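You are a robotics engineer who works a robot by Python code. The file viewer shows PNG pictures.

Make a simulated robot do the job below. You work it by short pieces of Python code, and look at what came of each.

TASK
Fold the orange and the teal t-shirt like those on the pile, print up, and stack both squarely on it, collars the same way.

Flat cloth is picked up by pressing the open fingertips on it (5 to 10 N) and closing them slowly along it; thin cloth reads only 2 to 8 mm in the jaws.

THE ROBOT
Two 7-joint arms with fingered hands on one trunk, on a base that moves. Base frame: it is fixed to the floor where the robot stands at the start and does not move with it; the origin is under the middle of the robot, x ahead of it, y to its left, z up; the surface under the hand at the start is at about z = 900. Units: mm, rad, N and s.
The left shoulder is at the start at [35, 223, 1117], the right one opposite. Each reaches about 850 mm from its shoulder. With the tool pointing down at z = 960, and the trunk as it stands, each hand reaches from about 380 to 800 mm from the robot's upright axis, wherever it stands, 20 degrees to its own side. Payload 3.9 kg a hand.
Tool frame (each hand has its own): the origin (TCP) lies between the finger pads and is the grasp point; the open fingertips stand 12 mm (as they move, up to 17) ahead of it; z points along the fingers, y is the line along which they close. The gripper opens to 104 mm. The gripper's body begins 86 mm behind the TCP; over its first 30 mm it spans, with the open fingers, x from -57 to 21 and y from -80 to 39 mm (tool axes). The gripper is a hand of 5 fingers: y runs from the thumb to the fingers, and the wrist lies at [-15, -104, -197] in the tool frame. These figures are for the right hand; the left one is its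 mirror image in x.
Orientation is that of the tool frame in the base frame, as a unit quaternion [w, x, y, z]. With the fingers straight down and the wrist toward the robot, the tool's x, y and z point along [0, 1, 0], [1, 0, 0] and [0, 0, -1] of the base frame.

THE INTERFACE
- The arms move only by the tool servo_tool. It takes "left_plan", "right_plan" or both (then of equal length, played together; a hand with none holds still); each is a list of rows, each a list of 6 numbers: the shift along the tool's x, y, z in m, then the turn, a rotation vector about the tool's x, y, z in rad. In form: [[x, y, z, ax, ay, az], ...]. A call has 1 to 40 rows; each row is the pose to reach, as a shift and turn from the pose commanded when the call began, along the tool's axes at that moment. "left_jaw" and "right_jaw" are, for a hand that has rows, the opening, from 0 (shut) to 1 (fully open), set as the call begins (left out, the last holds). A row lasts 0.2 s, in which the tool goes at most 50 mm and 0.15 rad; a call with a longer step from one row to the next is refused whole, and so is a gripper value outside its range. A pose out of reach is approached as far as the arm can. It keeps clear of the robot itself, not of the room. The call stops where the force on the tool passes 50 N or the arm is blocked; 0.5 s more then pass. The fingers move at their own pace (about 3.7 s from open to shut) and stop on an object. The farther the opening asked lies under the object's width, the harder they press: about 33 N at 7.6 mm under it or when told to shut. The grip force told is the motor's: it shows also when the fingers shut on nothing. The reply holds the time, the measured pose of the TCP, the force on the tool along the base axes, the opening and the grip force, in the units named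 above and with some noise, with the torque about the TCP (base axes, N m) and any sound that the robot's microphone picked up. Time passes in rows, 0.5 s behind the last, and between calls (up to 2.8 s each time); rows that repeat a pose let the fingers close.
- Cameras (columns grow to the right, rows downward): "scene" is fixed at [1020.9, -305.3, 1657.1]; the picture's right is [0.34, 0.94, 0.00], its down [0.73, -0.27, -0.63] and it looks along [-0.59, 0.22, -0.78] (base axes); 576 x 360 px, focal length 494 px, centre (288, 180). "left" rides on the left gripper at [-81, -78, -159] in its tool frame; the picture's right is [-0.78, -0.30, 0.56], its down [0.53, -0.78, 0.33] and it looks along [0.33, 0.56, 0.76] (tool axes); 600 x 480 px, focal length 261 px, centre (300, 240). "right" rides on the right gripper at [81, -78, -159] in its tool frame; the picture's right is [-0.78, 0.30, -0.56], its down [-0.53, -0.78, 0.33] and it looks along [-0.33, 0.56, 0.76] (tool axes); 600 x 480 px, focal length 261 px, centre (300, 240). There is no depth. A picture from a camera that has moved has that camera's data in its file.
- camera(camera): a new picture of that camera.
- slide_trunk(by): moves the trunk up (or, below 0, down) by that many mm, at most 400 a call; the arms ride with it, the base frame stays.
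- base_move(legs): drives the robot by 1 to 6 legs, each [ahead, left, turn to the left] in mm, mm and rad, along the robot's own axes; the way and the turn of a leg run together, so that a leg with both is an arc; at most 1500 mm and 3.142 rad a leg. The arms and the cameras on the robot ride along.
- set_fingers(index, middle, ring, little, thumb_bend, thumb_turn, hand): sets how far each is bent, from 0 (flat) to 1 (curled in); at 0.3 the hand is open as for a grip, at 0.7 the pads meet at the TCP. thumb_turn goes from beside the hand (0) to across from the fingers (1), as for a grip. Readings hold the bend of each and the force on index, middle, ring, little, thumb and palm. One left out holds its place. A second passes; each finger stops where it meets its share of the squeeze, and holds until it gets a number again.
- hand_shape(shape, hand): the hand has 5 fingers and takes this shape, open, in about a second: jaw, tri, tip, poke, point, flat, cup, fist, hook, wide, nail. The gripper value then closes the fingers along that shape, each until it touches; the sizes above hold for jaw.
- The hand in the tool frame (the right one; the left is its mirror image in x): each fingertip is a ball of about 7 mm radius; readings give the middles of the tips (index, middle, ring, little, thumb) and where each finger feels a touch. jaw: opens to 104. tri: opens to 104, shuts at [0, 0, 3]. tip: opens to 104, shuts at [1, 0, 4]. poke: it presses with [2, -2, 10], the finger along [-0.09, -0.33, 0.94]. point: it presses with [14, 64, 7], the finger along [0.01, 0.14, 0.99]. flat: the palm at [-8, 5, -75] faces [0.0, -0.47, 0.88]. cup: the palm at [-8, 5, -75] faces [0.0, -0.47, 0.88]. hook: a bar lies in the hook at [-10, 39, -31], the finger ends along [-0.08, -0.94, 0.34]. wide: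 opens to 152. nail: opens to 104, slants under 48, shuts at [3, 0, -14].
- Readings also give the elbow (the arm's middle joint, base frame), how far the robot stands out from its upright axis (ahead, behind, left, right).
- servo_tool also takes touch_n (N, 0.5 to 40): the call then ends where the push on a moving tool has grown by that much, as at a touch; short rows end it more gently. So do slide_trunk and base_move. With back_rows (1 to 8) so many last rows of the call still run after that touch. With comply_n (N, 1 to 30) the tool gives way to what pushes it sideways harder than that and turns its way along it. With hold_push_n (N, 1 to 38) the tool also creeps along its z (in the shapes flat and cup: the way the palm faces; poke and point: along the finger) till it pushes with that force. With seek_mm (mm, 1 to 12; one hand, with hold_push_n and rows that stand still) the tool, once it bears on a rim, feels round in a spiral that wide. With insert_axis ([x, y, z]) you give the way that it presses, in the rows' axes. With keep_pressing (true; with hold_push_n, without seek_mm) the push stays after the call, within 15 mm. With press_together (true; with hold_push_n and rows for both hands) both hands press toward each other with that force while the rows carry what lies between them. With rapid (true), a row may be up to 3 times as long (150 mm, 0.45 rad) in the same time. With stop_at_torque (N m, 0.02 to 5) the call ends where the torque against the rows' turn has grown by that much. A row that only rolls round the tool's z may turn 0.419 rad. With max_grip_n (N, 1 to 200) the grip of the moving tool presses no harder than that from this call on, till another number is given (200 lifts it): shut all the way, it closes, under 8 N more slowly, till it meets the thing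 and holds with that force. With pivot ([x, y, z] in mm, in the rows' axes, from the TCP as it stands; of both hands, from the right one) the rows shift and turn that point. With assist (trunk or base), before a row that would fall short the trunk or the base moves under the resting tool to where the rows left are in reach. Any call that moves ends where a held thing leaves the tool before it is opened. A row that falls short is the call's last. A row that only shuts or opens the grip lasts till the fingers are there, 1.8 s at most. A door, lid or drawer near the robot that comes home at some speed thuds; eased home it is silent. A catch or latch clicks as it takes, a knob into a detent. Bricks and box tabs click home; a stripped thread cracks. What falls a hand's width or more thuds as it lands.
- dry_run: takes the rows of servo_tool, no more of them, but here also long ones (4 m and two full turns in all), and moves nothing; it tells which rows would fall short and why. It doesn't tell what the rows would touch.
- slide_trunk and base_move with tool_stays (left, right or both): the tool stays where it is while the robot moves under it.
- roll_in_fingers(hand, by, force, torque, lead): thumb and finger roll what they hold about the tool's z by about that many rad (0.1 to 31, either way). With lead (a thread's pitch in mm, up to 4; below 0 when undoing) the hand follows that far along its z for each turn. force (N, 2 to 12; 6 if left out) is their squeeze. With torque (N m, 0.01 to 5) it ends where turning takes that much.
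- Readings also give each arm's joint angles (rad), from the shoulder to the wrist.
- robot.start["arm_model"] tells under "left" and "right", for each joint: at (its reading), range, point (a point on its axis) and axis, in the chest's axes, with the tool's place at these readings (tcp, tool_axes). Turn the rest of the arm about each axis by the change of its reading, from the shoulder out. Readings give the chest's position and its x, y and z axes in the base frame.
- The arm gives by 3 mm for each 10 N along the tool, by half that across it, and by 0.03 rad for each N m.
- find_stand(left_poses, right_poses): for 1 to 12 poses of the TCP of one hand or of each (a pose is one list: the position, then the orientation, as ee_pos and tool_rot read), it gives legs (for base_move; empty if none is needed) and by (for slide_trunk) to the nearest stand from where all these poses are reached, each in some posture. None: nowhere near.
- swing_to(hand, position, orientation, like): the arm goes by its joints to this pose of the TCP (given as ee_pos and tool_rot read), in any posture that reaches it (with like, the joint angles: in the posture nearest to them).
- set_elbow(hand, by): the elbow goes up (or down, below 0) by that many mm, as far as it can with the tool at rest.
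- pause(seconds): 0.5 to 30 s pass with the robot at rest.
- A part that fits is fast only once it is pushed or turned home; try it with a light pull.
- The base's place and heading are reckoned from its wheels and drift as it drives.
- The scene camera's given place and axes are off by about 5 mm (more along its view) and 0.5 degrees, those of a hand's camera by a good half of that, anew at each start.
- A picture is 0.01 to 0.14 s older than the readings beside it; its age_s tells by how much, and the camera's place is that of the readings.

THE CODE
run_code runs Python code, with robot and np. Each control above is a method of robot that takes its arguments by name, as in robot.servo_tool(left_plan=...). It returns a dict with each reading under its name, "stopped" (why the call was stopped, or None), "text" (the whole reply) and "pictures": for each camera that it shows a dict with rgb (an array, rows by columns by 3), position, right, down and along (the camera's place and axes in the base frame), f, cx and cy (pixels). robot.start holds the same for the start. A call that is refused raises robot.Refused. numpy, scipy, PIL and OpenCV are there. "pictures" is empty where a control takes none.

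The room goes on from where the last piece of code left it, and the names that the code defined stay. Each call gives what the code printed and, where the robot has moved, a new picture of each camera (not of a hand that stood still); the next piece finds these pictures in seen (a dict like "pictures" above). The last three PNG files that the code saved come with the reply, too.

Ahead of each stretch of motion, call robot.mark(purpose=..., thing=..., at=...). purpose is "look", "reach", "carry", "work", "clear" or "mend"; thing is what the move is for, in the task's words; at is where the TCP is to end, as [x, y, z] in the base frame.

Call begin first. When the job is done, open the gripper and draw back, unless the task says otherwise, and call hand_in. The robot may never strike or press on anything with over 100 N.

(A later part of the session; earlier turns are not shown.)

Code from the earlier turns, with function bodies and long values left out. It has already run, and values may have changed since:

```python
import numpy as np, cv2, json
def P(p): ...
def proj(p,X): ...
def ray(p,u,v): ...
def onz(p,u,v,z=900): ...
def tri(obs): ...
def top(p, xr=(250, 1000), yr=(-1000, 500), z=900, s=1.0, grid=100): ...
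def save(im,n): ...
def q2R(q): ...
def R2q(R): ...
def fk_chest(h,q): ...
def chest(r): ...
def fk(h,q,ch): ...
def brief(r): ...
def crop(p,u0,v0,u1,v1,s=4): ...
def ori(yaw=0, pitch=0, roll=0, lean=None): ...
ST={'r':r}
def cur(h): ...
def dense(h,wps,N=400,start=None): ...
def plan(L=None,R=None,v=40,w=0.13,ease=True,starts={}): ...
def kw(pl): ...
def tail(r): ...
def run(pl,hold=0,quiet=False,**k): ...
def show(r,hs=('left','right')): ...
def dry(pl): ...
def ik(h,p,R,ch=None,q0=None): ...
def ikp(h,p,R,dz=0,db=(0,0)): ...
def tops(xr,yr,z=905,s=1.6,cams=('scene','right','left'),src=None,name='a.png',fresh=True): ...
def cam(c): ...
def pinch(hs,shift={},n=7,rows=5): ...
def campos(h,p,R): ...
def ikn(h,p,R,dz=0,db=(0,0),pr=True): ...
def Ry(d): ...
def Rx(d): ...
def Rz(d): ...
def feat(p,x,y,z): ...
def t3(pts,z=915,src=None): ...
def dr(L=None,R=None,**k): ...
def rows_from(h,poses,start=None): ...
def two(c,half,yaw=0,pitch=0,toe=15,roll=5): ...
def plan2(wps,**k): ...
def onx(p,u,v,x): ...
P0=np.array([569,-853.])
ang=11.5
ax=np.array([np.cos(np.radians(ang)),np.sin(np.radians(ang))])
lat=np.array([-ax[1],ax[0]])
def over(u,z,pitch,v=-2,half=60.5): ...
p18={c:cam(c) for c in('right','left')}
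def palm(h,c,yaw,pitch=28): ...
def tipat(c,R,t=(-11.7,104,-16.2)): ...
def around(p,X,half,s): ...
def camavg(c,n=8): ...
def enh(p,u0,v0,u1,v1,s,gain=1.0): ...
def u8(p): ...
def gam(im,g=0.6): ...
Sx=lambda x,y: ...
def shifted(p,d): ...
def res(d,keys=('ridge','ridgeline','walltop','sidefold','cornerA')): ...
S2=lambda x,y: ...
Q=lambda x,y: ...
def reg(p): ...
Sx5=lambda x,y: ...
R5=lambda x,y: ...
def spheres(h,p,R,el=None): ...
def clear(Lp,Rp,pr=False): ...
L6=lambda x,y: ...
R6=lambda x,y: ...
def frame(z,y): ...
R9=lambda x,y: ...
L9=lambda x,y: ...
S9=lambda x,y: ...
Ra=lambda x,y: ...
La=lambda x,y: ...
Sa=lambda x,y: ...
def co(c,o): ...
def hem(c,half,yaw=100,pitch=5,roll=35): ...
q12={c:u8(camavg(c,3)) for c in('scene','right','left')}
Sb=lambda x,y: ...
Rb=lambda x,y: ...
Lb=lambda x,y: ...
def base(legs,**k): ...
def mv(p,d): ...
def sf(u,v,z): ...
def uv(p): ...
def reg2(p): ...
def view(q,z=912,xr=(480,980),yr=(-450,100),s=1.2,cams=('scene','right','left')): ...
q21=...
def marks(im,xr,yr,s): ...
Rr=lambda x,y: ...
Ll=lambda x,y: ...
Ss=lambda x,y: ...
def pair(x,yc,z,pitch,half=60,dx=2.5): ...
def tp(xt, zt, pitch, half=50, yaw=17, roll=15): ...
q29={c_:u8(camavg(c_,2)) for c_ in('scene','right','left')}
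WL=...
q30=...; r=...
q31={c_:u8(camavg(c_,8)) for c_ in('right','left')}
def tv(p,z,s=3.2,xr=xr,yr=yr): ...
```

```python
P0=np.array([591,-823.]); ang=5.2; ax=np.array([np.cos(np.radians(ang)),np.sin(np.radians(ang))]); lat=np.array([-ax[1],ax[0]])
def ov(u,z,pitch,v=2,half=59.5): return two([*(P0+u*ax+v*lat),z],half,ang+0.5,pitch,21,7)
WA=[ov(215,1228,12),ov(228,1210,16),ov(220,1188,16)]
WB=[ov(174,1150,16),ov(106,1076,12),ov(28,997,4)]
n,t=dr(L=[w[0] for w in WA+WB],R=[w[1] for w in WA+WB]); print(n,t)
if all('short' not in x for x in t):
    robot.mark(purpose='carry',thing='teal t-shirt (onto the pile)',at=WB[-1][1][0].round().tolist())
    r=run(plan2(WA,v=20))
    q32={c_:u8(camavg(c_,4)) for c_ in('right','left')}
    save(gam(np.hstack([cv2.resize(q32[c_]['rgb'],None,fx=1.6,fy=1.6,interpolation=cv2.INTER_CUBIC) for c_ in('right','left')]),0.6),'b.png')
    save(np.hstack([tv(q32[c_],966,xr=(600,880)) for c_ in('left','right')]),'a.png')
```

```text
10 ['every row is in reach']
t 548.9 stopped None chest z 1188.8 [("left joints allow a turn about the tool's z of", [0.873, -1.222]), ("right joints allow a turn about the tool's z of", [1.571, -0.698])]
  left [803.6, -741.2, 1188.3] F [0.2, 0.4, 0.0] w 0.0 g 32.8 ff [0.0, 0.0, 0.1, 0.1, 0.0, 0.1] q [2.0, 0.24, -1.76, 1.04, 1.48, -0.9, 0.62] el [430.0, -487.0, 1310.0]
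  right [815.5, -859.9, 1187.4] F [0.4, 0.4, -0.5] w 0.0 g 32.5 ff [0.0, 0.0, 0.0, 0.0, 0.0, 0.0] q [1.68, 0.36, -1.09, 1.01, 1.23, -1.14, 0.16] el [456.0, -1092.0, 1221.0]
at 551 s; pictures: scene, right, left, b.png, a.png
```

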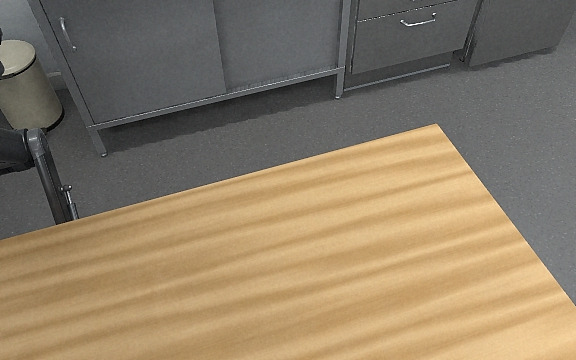

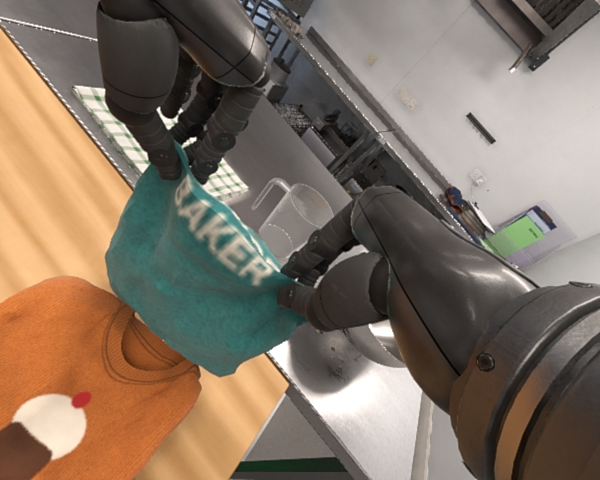

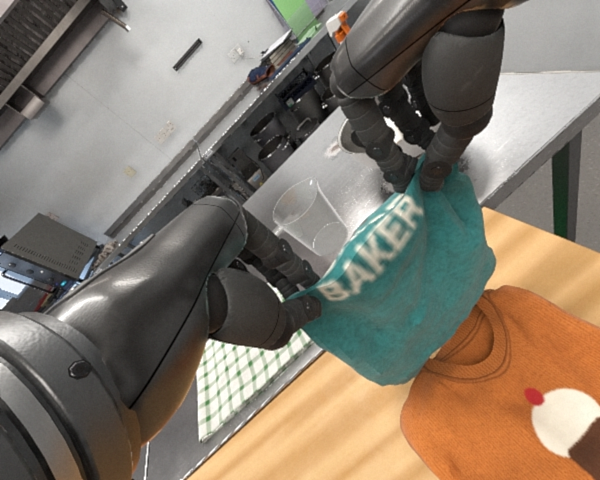

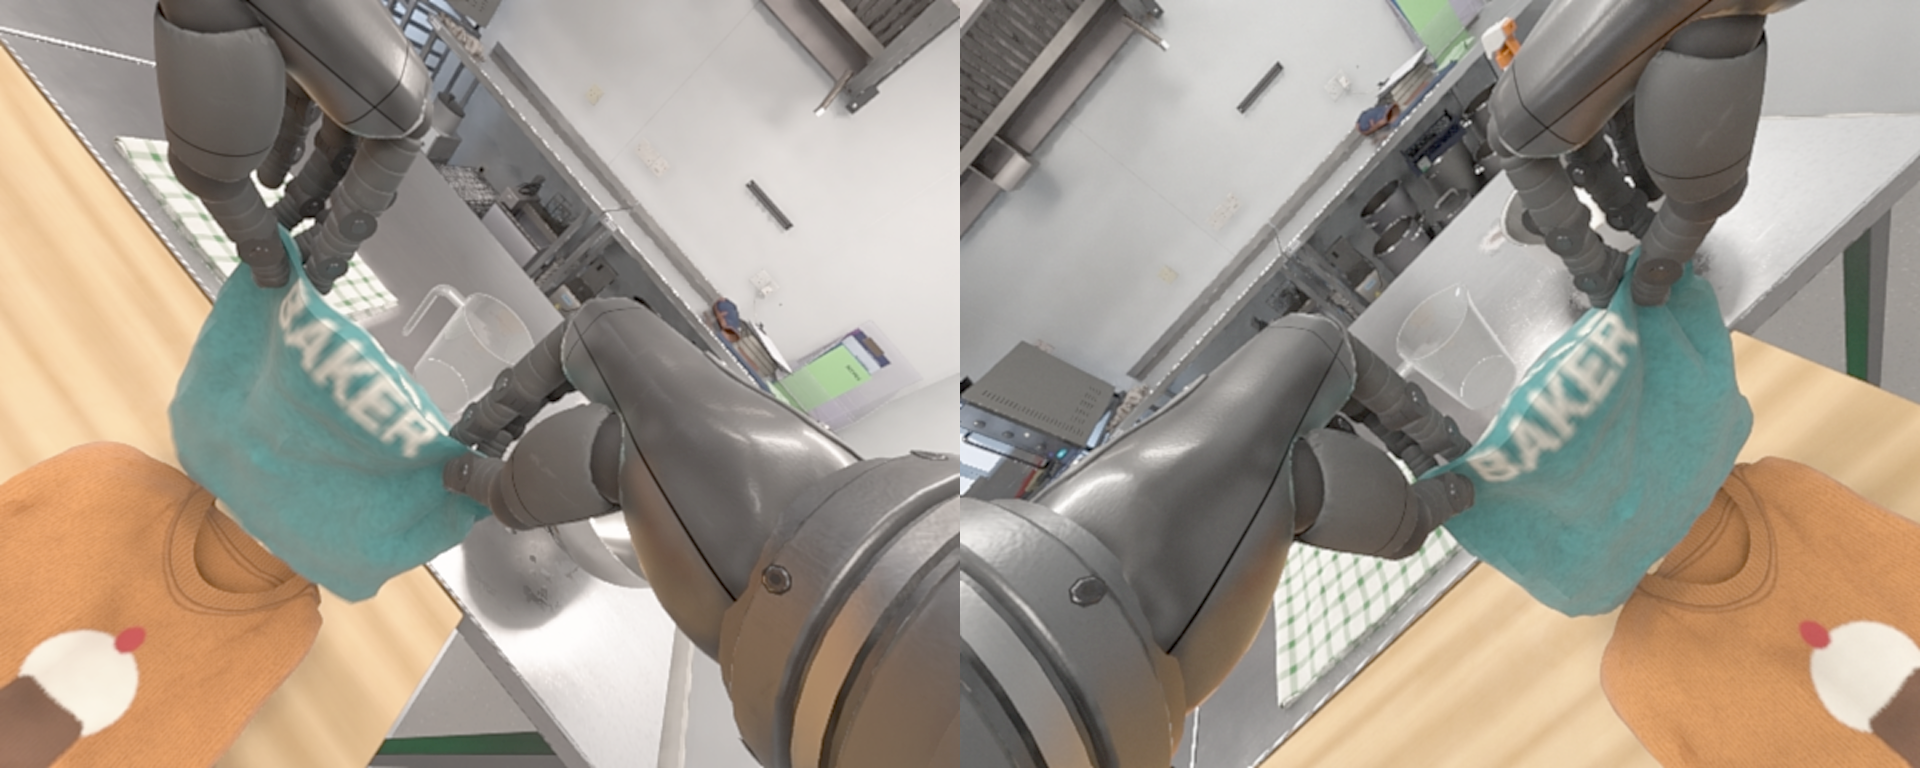

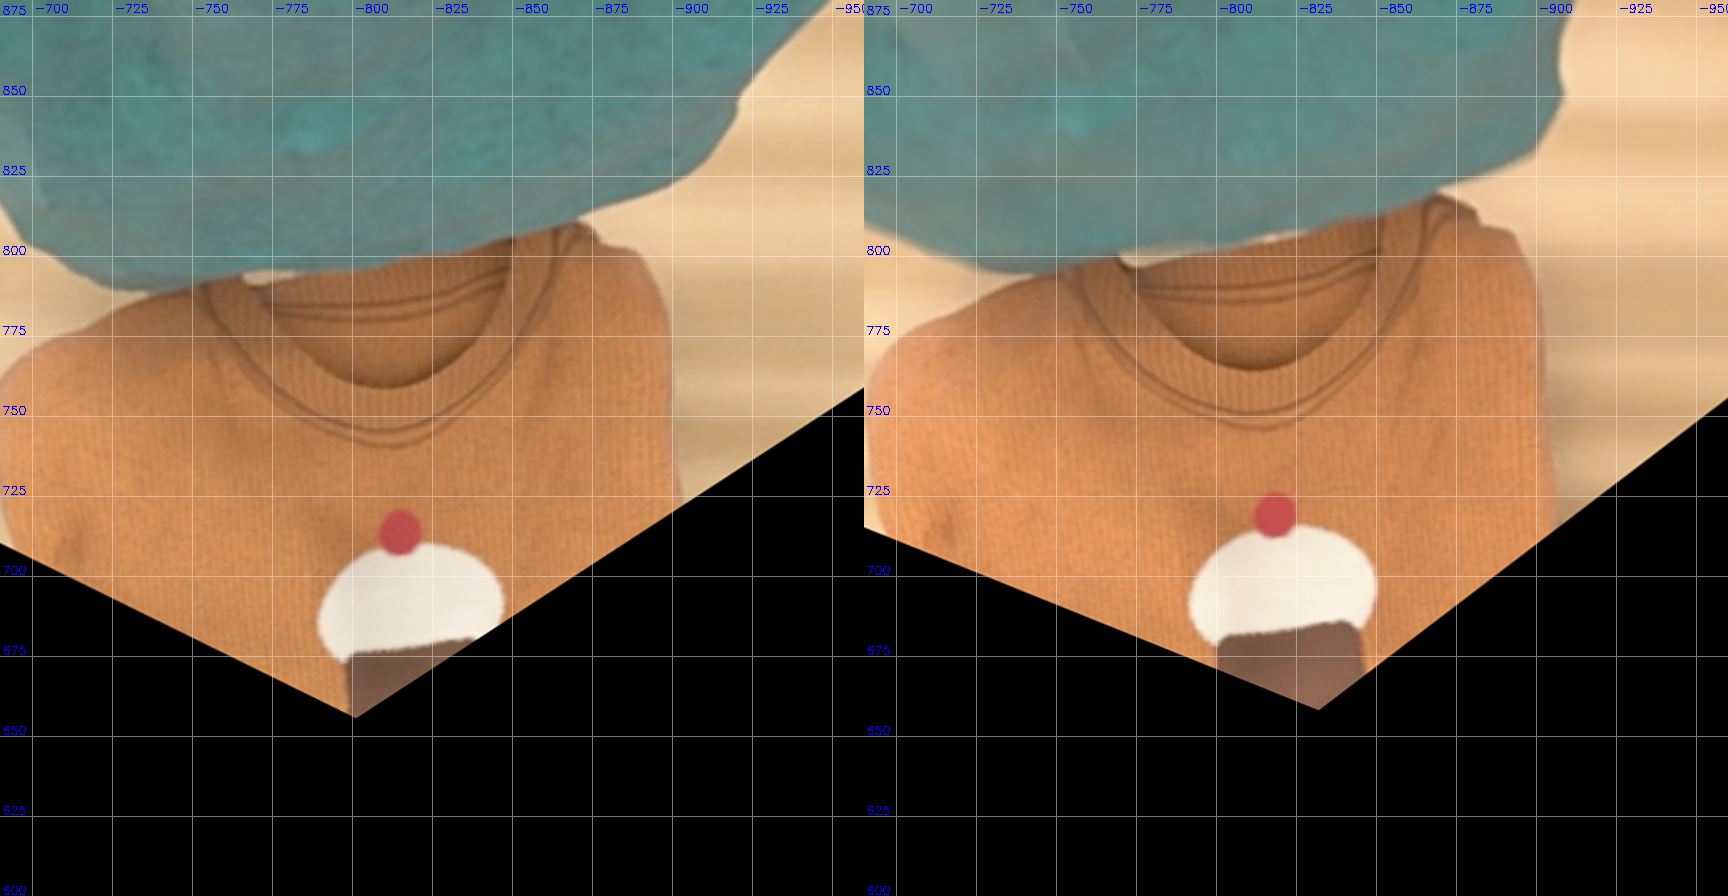

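```python
import inspect
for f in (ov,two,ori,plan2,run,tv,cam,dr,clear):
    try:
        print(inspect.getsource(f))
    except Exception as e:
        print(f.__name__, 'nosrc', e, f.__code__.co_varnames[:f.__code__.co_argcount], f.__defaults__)
print(cur('left'),cur('right'))
pl_=cam('left'); pr_=cam('right')
save(np.hstack([u8(pl_),u8(pr_)]),'q33.png')
```

```text
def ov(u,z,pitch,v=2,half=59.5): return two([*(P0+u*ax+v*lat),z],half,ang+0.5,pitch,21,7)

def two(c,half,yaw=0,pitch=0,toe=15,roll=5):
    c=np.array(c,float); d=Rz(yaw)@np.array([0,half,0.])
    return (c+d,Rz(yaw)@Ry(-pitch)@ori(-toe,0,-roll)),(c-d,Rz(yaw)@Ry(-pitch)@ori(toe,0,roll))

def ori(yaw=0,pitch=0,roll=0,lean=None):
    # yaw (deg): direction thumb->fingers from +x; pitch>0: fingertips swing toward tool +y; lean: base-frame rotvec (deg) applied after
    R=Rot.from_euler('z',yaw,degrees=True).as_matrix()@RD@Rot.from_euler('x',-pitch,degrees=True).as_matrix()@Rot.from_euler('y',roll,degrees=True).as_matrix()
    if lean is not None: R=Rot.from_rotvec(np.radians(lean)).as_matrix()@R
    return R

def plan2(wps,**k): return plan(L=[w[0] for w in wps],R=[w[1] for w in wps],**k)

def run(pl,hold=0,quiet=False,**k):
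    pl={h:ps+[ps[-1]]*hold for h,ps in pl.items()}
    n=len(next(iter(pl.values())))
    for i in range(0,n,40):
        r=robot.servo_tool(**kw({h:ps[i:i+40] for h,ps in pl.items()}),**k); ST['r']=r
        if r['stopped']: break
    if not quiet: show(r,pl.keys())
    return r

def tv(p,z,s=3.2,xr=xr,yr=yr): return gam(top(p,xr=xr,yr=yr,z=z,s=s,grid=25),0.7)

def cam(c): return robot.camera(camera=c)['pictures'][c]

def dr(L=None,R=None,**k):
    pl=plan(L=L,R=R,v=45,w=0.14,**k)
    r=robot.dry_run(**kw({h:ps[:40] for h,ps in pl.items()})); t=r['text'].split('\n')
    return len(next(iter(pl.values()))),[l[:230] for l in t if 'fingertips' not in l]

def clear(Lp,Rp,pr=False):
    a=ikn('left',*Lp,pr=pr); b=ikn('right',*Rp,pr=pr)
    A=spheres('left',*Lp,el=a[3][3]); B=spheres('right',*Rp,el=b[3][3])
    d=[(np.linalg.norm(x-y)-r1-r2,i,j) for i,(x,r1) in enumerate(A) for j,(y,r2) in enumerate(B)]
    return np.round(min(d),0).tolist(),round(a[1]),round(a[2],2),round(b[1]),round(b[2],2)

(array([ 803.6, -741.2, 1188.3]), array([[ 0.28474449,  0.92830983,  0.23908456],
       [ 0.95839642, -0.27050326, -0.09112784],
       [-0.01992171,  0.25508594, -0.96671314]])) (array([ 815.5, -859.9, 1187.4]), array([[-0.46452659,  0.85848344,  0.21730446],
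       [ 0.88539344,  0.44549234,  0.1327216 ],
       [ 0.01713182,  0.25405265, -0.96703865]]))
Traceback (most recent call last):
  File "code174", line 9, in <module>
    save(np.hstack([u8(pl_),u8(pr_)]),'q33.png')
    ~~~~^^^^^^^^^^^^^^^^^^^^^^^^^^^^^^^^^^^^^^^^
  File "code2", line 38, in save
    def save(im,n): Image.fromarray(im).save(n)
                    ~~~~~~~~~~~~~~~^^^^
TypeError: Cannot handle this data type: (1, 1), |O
at 551 s; pictures: none, as the robot has not moved
```

```python
save(np.hstack([pl_['rgb'],pr_['rgb']]).astype(np.uint8),'q33.png')
save(np.hstack([tv(pl_,966),tv(pr_,966)]),'q33t.png')
```

```text
at 551 s; pictures: q33.png, q33t.png
```

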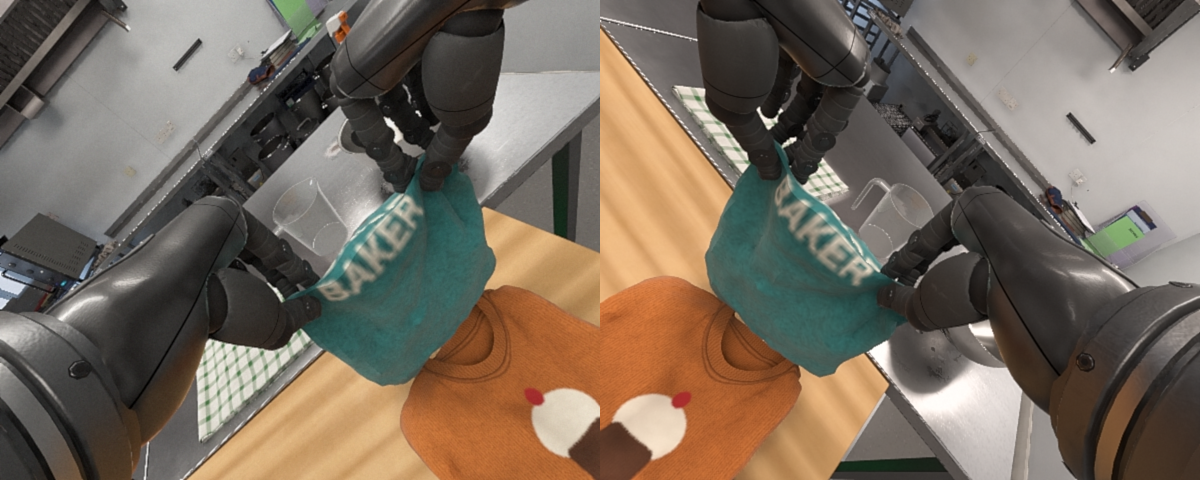

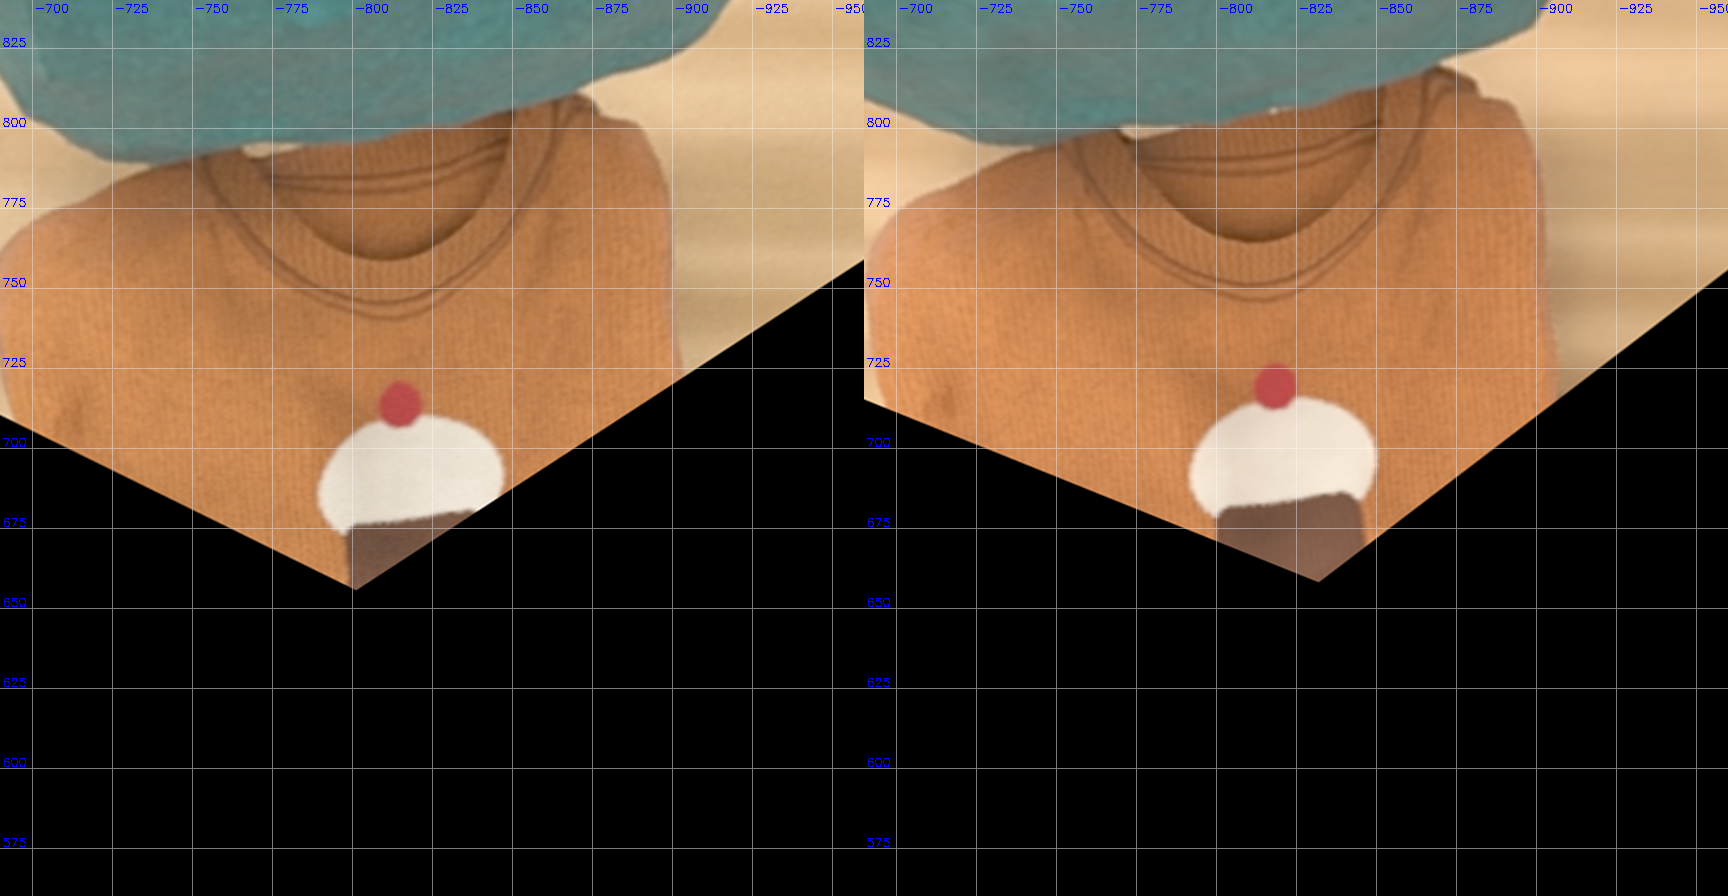

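```python
WB=[ov(174,1150,16),ov(106,1076,12)]
robot.mark(purpose='carry',thing='teal t-shirt',at=[float(x) for x in (ov(28,997,4)[0][0]+ov(28,997,4)[1][0])/2])
r=run(plan2(WB,v=18))
pl_=cam('left'); pr_=cam('right')
save(np.hstack([pl_['rgb'],pr_['rgb']]).astype(np.uint8),'q34.png')
save(np.hstack([tv(pl_,966),tv(pr_,966)]),'q34t.png')
```

```text
t 553.7 stopped None chest z 1188.9 [("left joints allow a turn about the tool's z of", [2.094, -2.269]), ("right joints allow a turn about the tool's z of", [2.793, -1.92])]
  left [691.3, -752.6, 1075.3] F [-0.1, 0.7, 0.0] w 0.0 g 32.7 ff [0.0, 0.1, 0.0, 0.0, 0.1, 0.1] q [1.97, 0.43, -1.88, 1.67, 1.12, -0.91, 1.22] el [417.0, -427.0, 1294.0]
  right [702.8, -870.0, 1076.7] F [0.7, -0.1, -0.7] w 0.0 g 32.9 ff [0.1, 0.0, 0.0, 0.0, 0.0, 0.0] q [1.44, 0.68, -1.15, 1.69, 1.1, -1.14, 0.55] el [412.1, -1184.0, 1153.0]
at 554 s; pictures: scene, right, left, q34.png, q34t.png
```

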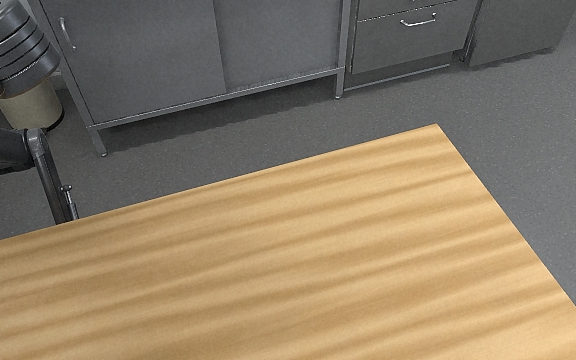

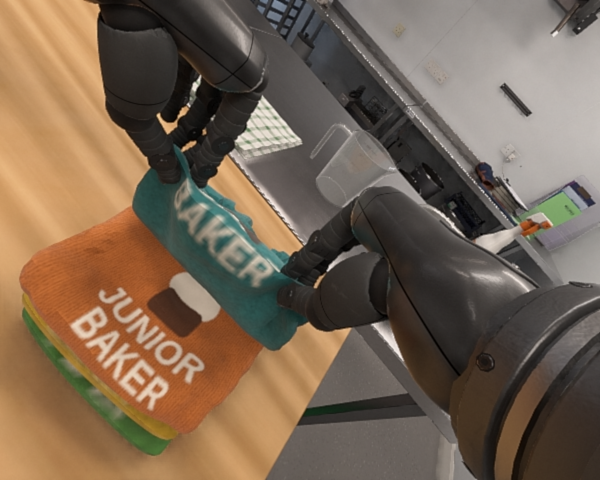

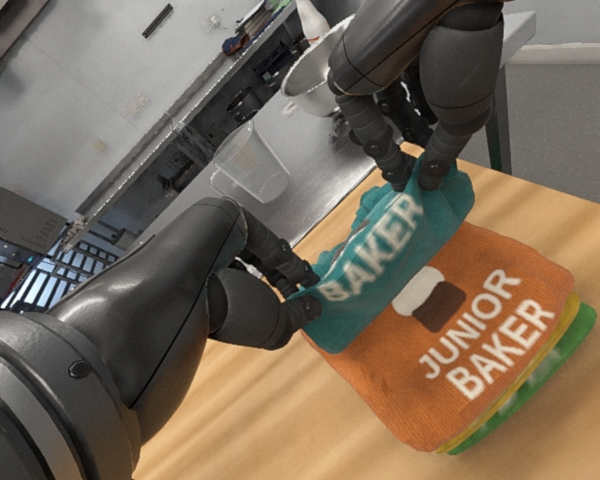

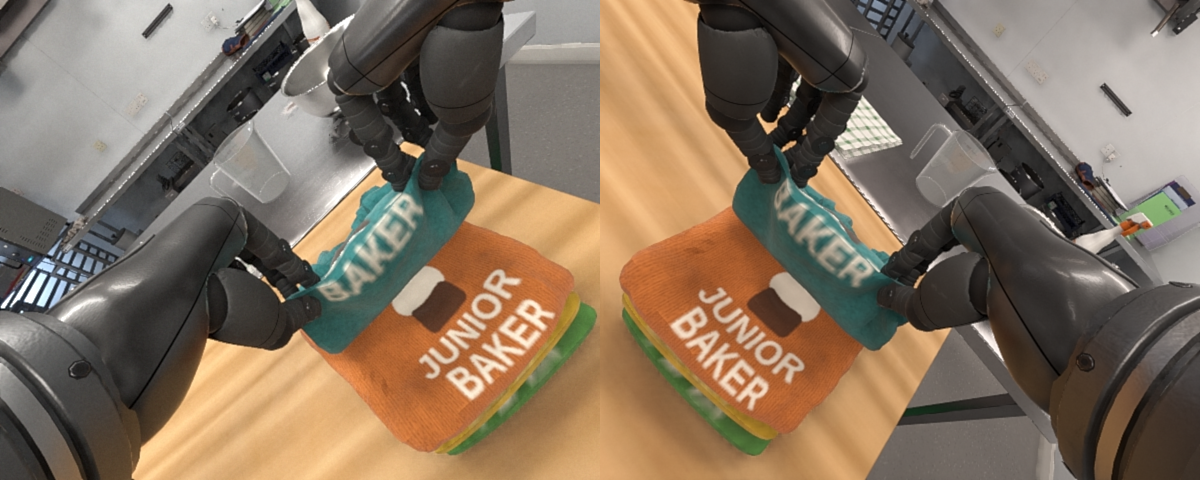

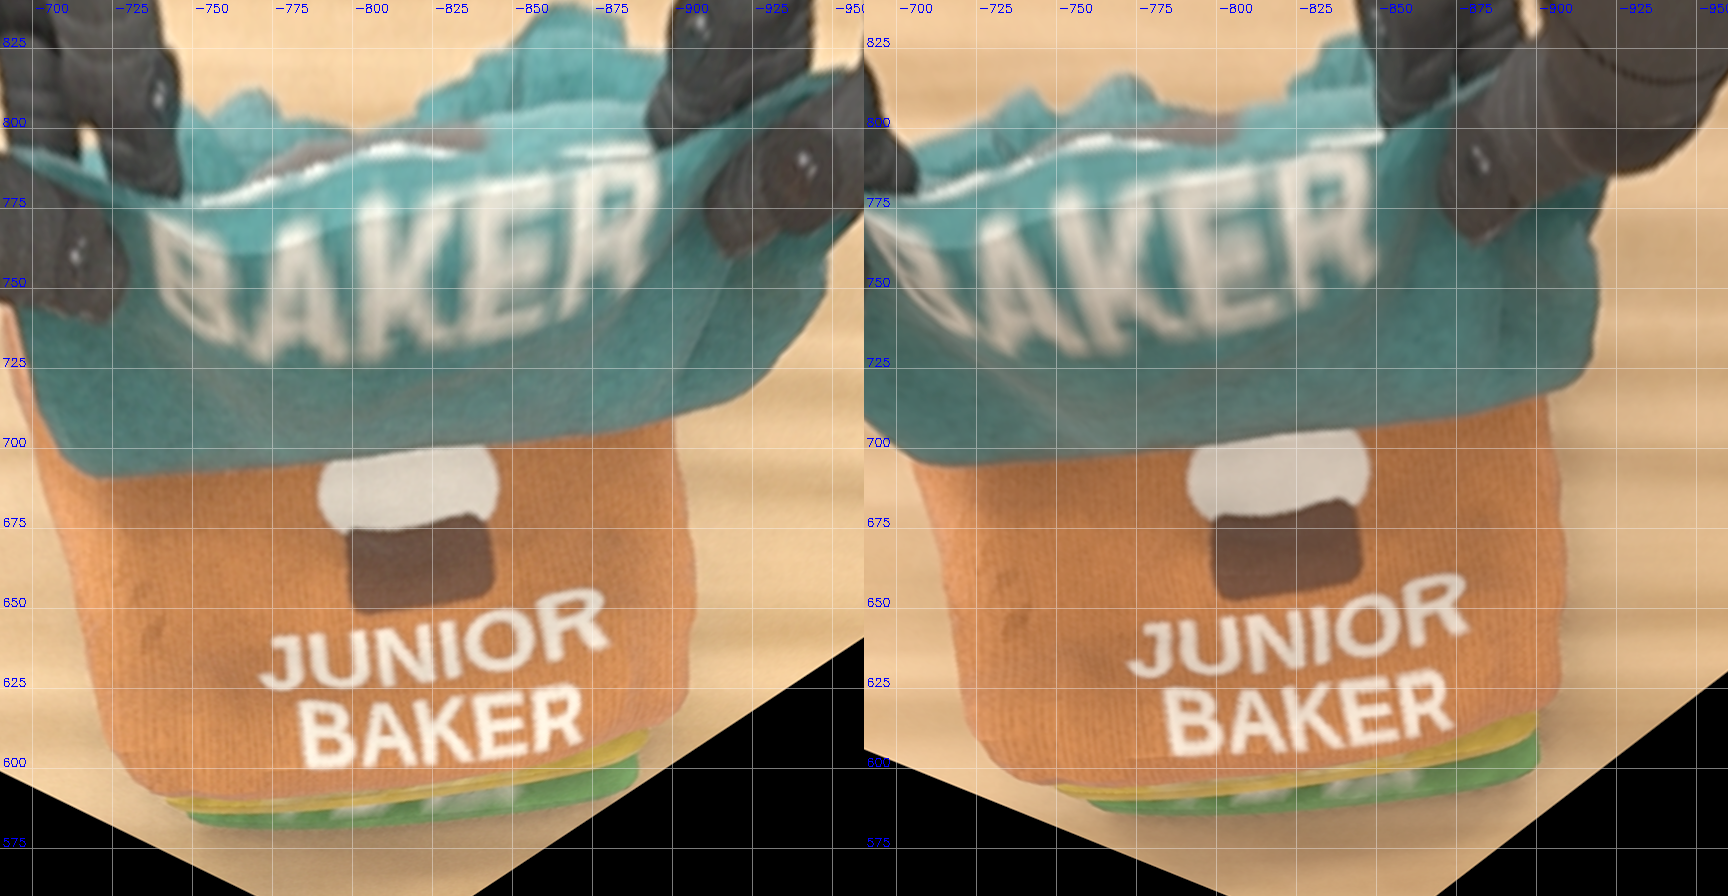

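```python
r=run(plan2([ov(58,1034,8),ov(28,999,4)],v=16))
pl_=cam('left'); pr_=cam('right')
save(np.hstack([pl_['rgb'],pr_['rgb']]).astype(np.uint8),'q35.png')
save(np.hstack([tv(pl_,975),tv(pr_,975)]),'q35t.png')
```

```text
t 555.7 stopped None chest z 1188.5 [("left joints allow a turn about the tool's z of", [0.524, -2.269]), ("right joints allow a turn about the tool's z of", [2.793, -3.316])]
  left [612.6, -760.1, 999.7] F [0.4, 0.7, 0.1] w 0.0 g 32.8 ff [0.1, 0.0, 0.1, 0.1, 0.1, 0.0] q [1.91, 0.46, -1.93, 1.89, 1.06, -0.95, 1.43] el [420.0, -418.0, 1272.0]
  right [624.7, -877.7, 999.1] F [0.7, 0.0, -0.4] w 0.0 g 32.9 ff [0.1, 0.0, 0.1, 0.0, 0.0, 0.0] q [1.31, 0.8, -1.2, 1.93, 1.08, -1.16, 0.69] el [382.0, -1215.0, 1126.0]
at 556 s; pictures: scene, right, left, q35.png, q35t.png
```

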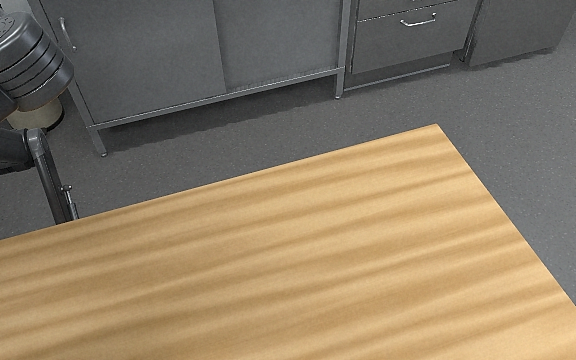

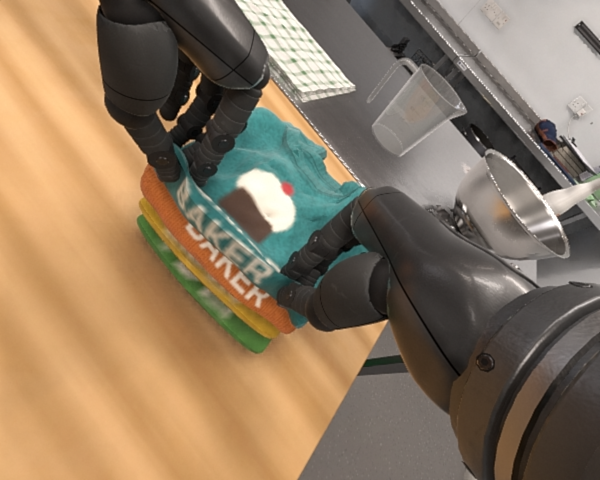

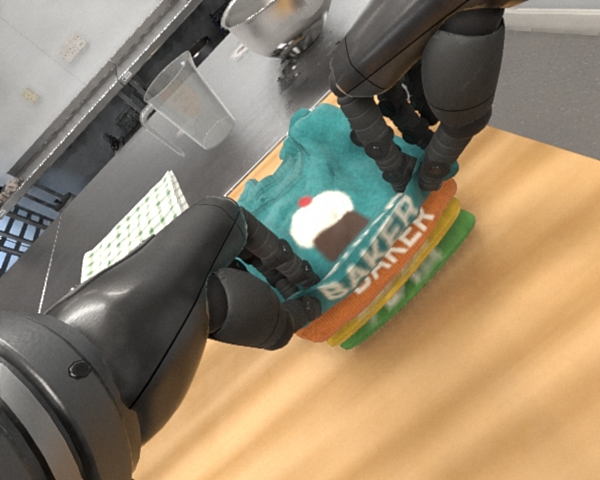

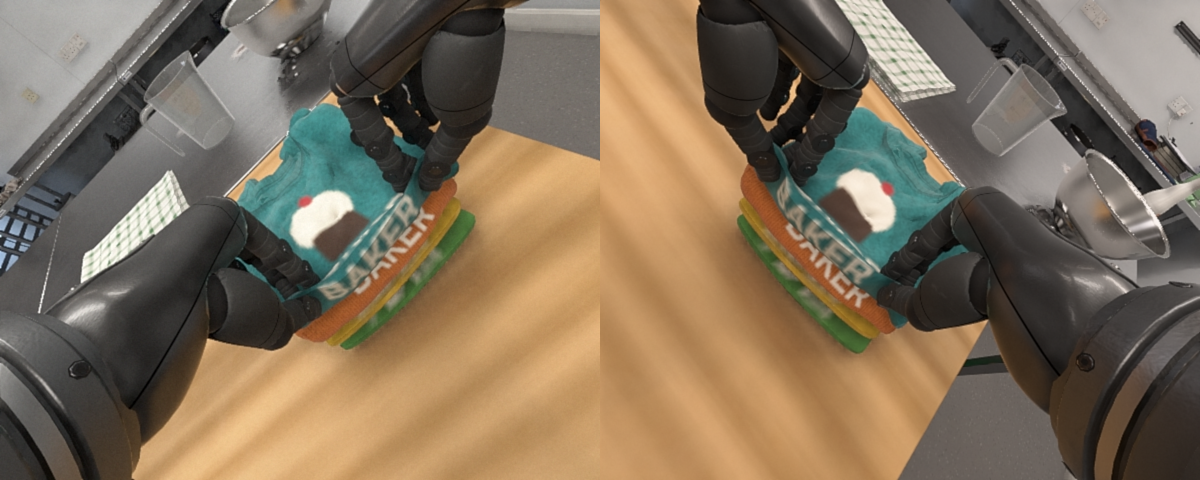

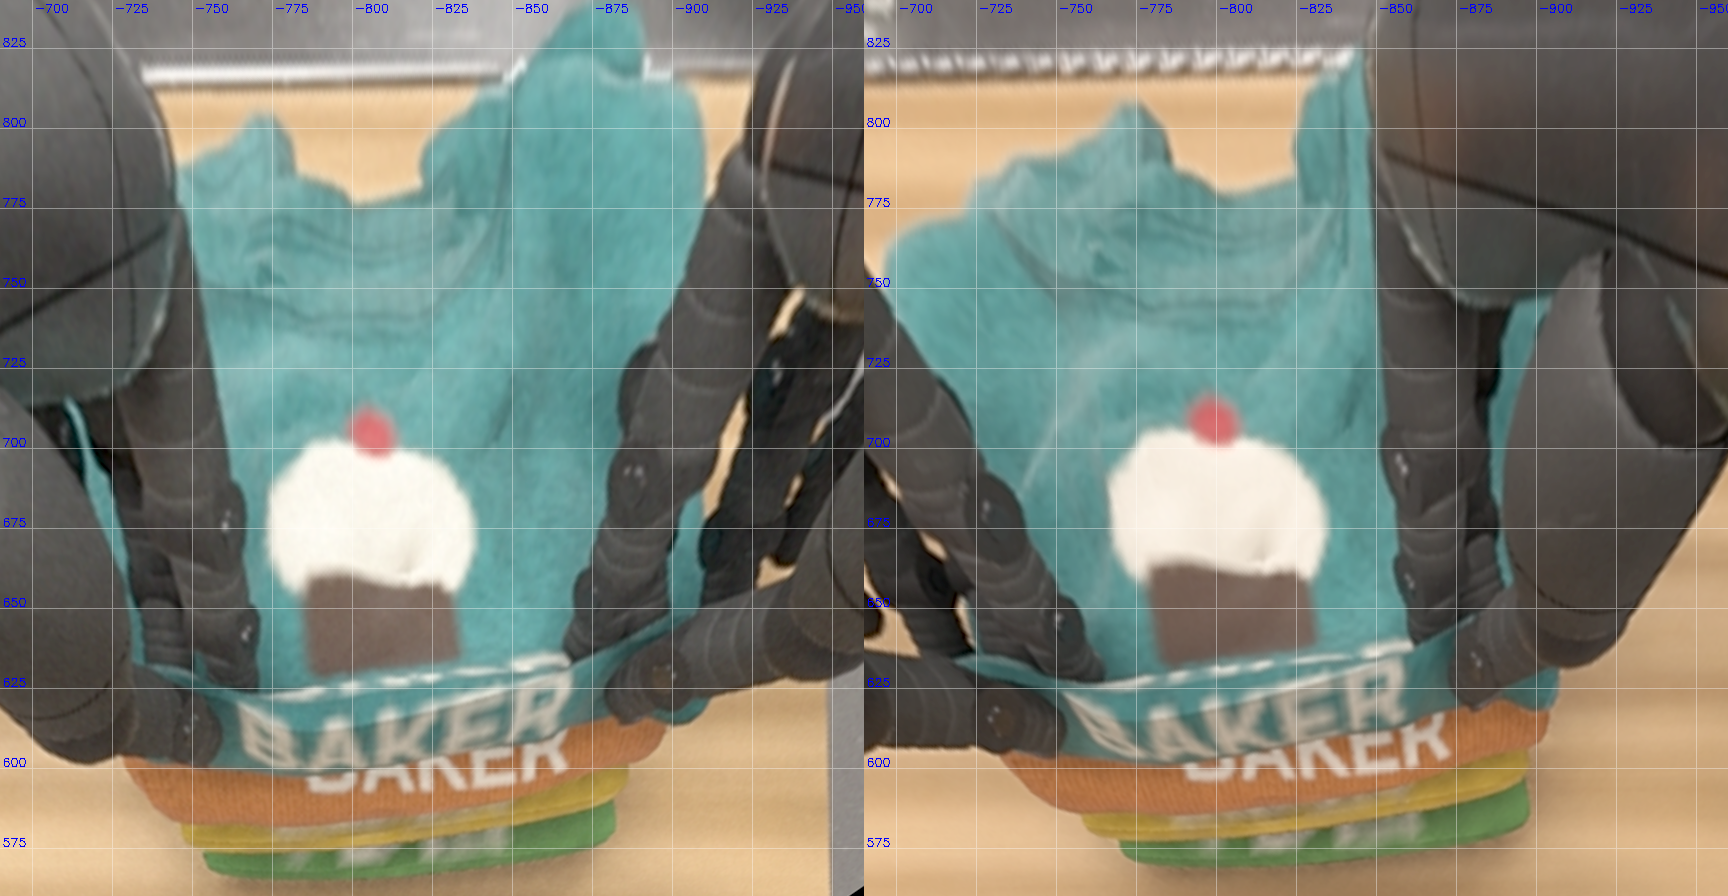

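```python
pa=u8(camavg('left',8)); pb=u8(camavg('right',8))
print(pa['position'],pb['position'])
def upright(p,c,fov=260,n=900):
    # virtual pinhole view from camera position, looking at c, with base z up
    o=np.array(p['position'],float); d=np.array(c,float)-o; D=np.linalg.norm(d); d/=D
    rt=np.cross(d,[0,0,1.]); rt/=np.linalg.norm(rt); dn=np.cross(d,rt)
    a=np.linspace(-fov/2,fov/2,n); U,V=np.meshgrid(a,a)
    P=np.array(c,float)+U[...,None]*rt+V[...,None]*dn
    uv,zz=proj(p,P)
    return cv2.remap(p['rgb'],uv[...,0].astype('f4')-0.5,uv[...,1].astype('f4')-0.5,cv2.INTER_CUBIC)
save(np.hstack([gam(upright(pa,[720,-812,975]),0.8),gam(upright(pb,[720,-812,975]),0.8)]),'q36.png')
```

```text
[ 511.6 -799.8 1161.5] [ 516.5 -860.8 1160.6]
at 557 s; pictures: q36.png
```

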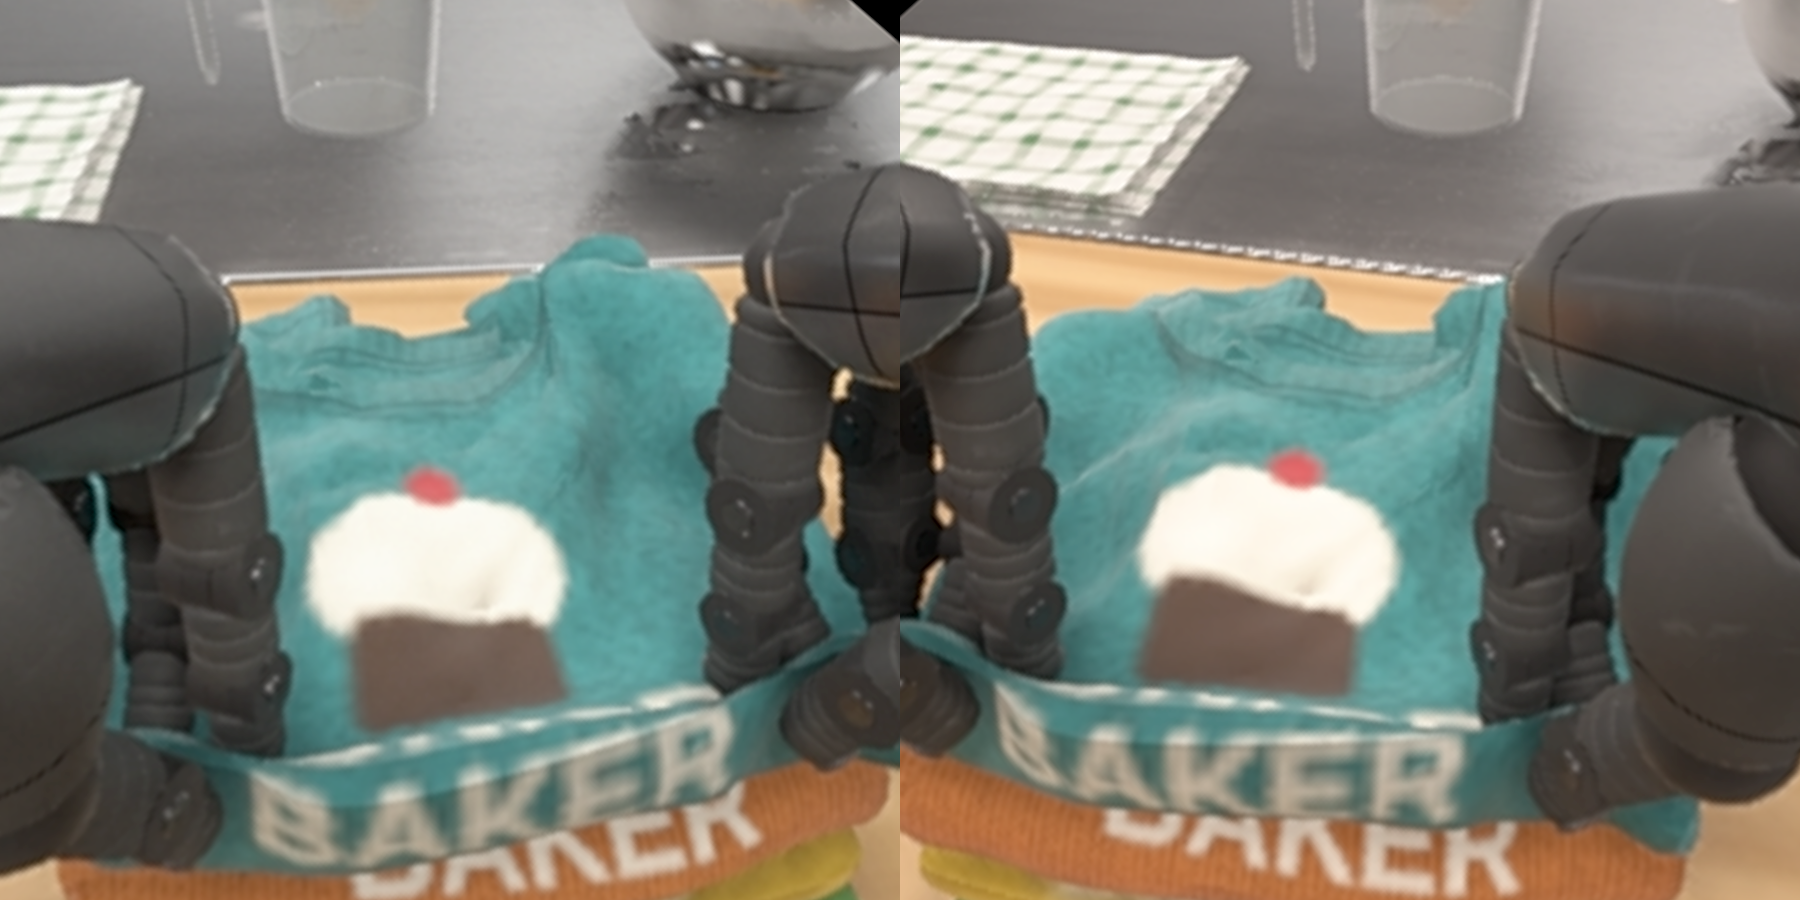

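```python
import glob,os
fs=sorted(glob.glob('*.png'),key=os.path.getmtime)
print(os.getcwd(),fs[-30:])
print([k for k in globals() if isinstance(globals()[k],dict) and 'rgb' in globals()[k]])
```

```text
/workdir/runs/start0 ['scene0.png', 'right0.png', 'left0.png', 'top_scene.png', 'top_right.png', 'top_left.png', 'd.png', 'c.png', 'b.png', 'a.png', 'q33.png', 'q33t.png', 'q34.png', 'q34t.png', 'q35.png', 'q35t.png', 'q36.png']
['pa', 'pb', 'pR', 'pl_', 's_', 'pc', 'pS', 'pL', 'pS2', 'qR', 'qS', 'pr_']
at 557 s; pictures: none, as the robot has not moved
```

View /workdir/runs/start0/b.png

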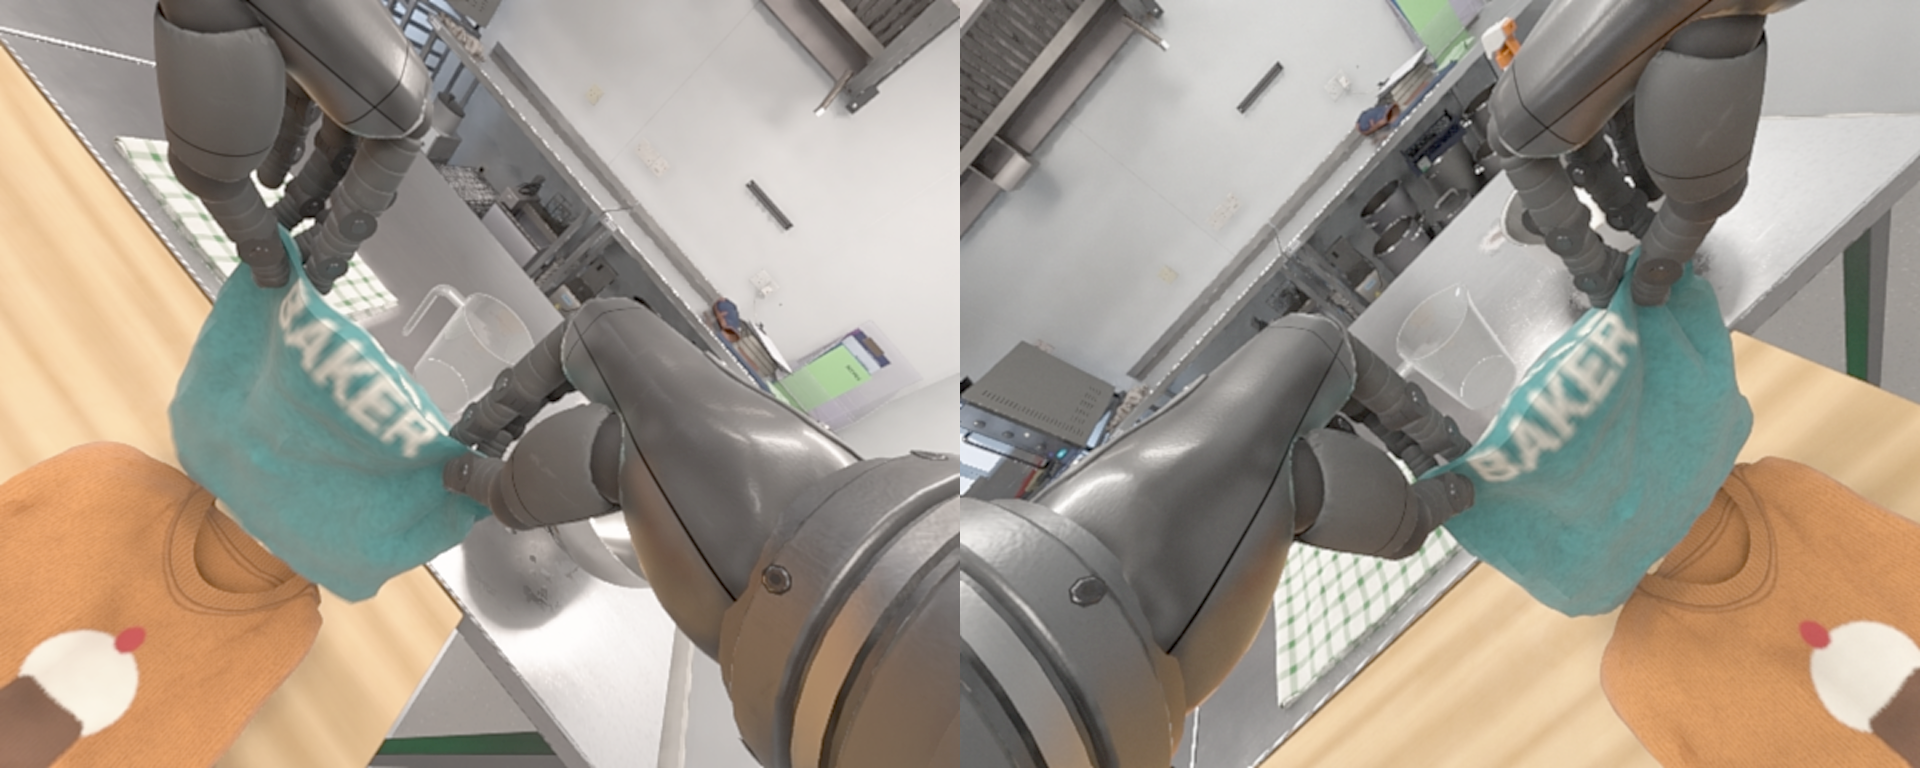

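```python
ks=[k for k in globals() if isinstance(globals()[k],dict) and 'left' in globals()[k] and isinstance(globals()[k]['left'],dict) and 'rgb' in globals()[k]['left']]
print(ks)
ks2=[k for k in globals() if isinstance(globals()[k],dict) and 'scene' in globals()[k] and isinstance(globals()[k]['scene'],dict) and 'rgb' in globals()[k]['scene']]
print(ks2)
```

```text
['seen', 'pp', 'p1', 'p2', 'p3', 'p4', 'p5', 'p6', 'p7', 'p8', 'p9', 'p10', 'p12', 'p13', 'p15', 'p16', 'p17', 'p18', 'p19', 'p20', 'pA', 'pB', 'q1', 'q2', 'q3', 'q4', 'q5', 'q6', 'q7', 'q8', 'q9', 'q10', 'q11', 'q12', 'q13', 'q14', 'q15', 'q16', 'q17', 'q18', 'q19', 'q20', 'q21', 'q22', 'q23', 'q24', 'q25', 'q26', 'q27', 'q28', 'q29', 'q30', 'q31', 'q32']
['seen', 'pp', 'p1', 'p2', 'p3', 'p4', 'p5', 'p6', 'p7', 'p8', 'p9', 'p10', 'p11', 'p12', 'p13', 'p14', 'p15', 'p16', 'p17', 'p20', 'pA', 'pB', 'q1', 'q2', 'q3', 'q4', 'q5', 'q6', 'q7', 'q9', 'q10', 'q11', 'q12', 'q13', 'q14', 'q15', 'q16', 'q17', 'q18', 'q19', 'q20', 'q21', 'q22', 'q23', 'q24', 'q25', 'q26', 'q27', 'q28', 'q29', 'q30']
at 557 s; pictures: none, as the robot has not moved
```

```python
ims=[]
for k in ['q24','q25','q26','q27','q28','q29']:
    q=globals()[k]; im=np.clip(q['right']['rgb'],0,255).astype('u1').copy(); cv2.putText(im,k,(5,20),0,0.7,(255,0,0),2); ims.append(im)
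    print(k,q['right']['position'],q['left']['position'])
save(np.vstack([np.hstack(ims[:3]),np.hstack(ims[3:])]),'a.png')
```

```text
q24 [ 561.4 -259.6 1208.8] [ 559.9  -70.3 1209.9]
q25 [ 464.4 -195.2 1100.2] [ 471.2 -121.3 1102. ]
q26 [ 798.9 -196.8 1133.3] [ 804.2 -147.3 1133.9]
q27 [ 833.4 -217.3 1093.8] [ 833.4 -124.9 1093.7]
q28 [ 633.4 -214.  1186.9] [ 639.2 -127.7 1186.8]
q29 [ 668.9 -200.6 1111. ] [ 672.8 -137.3 1111.4]
at 557 s; pictures: a.png
```

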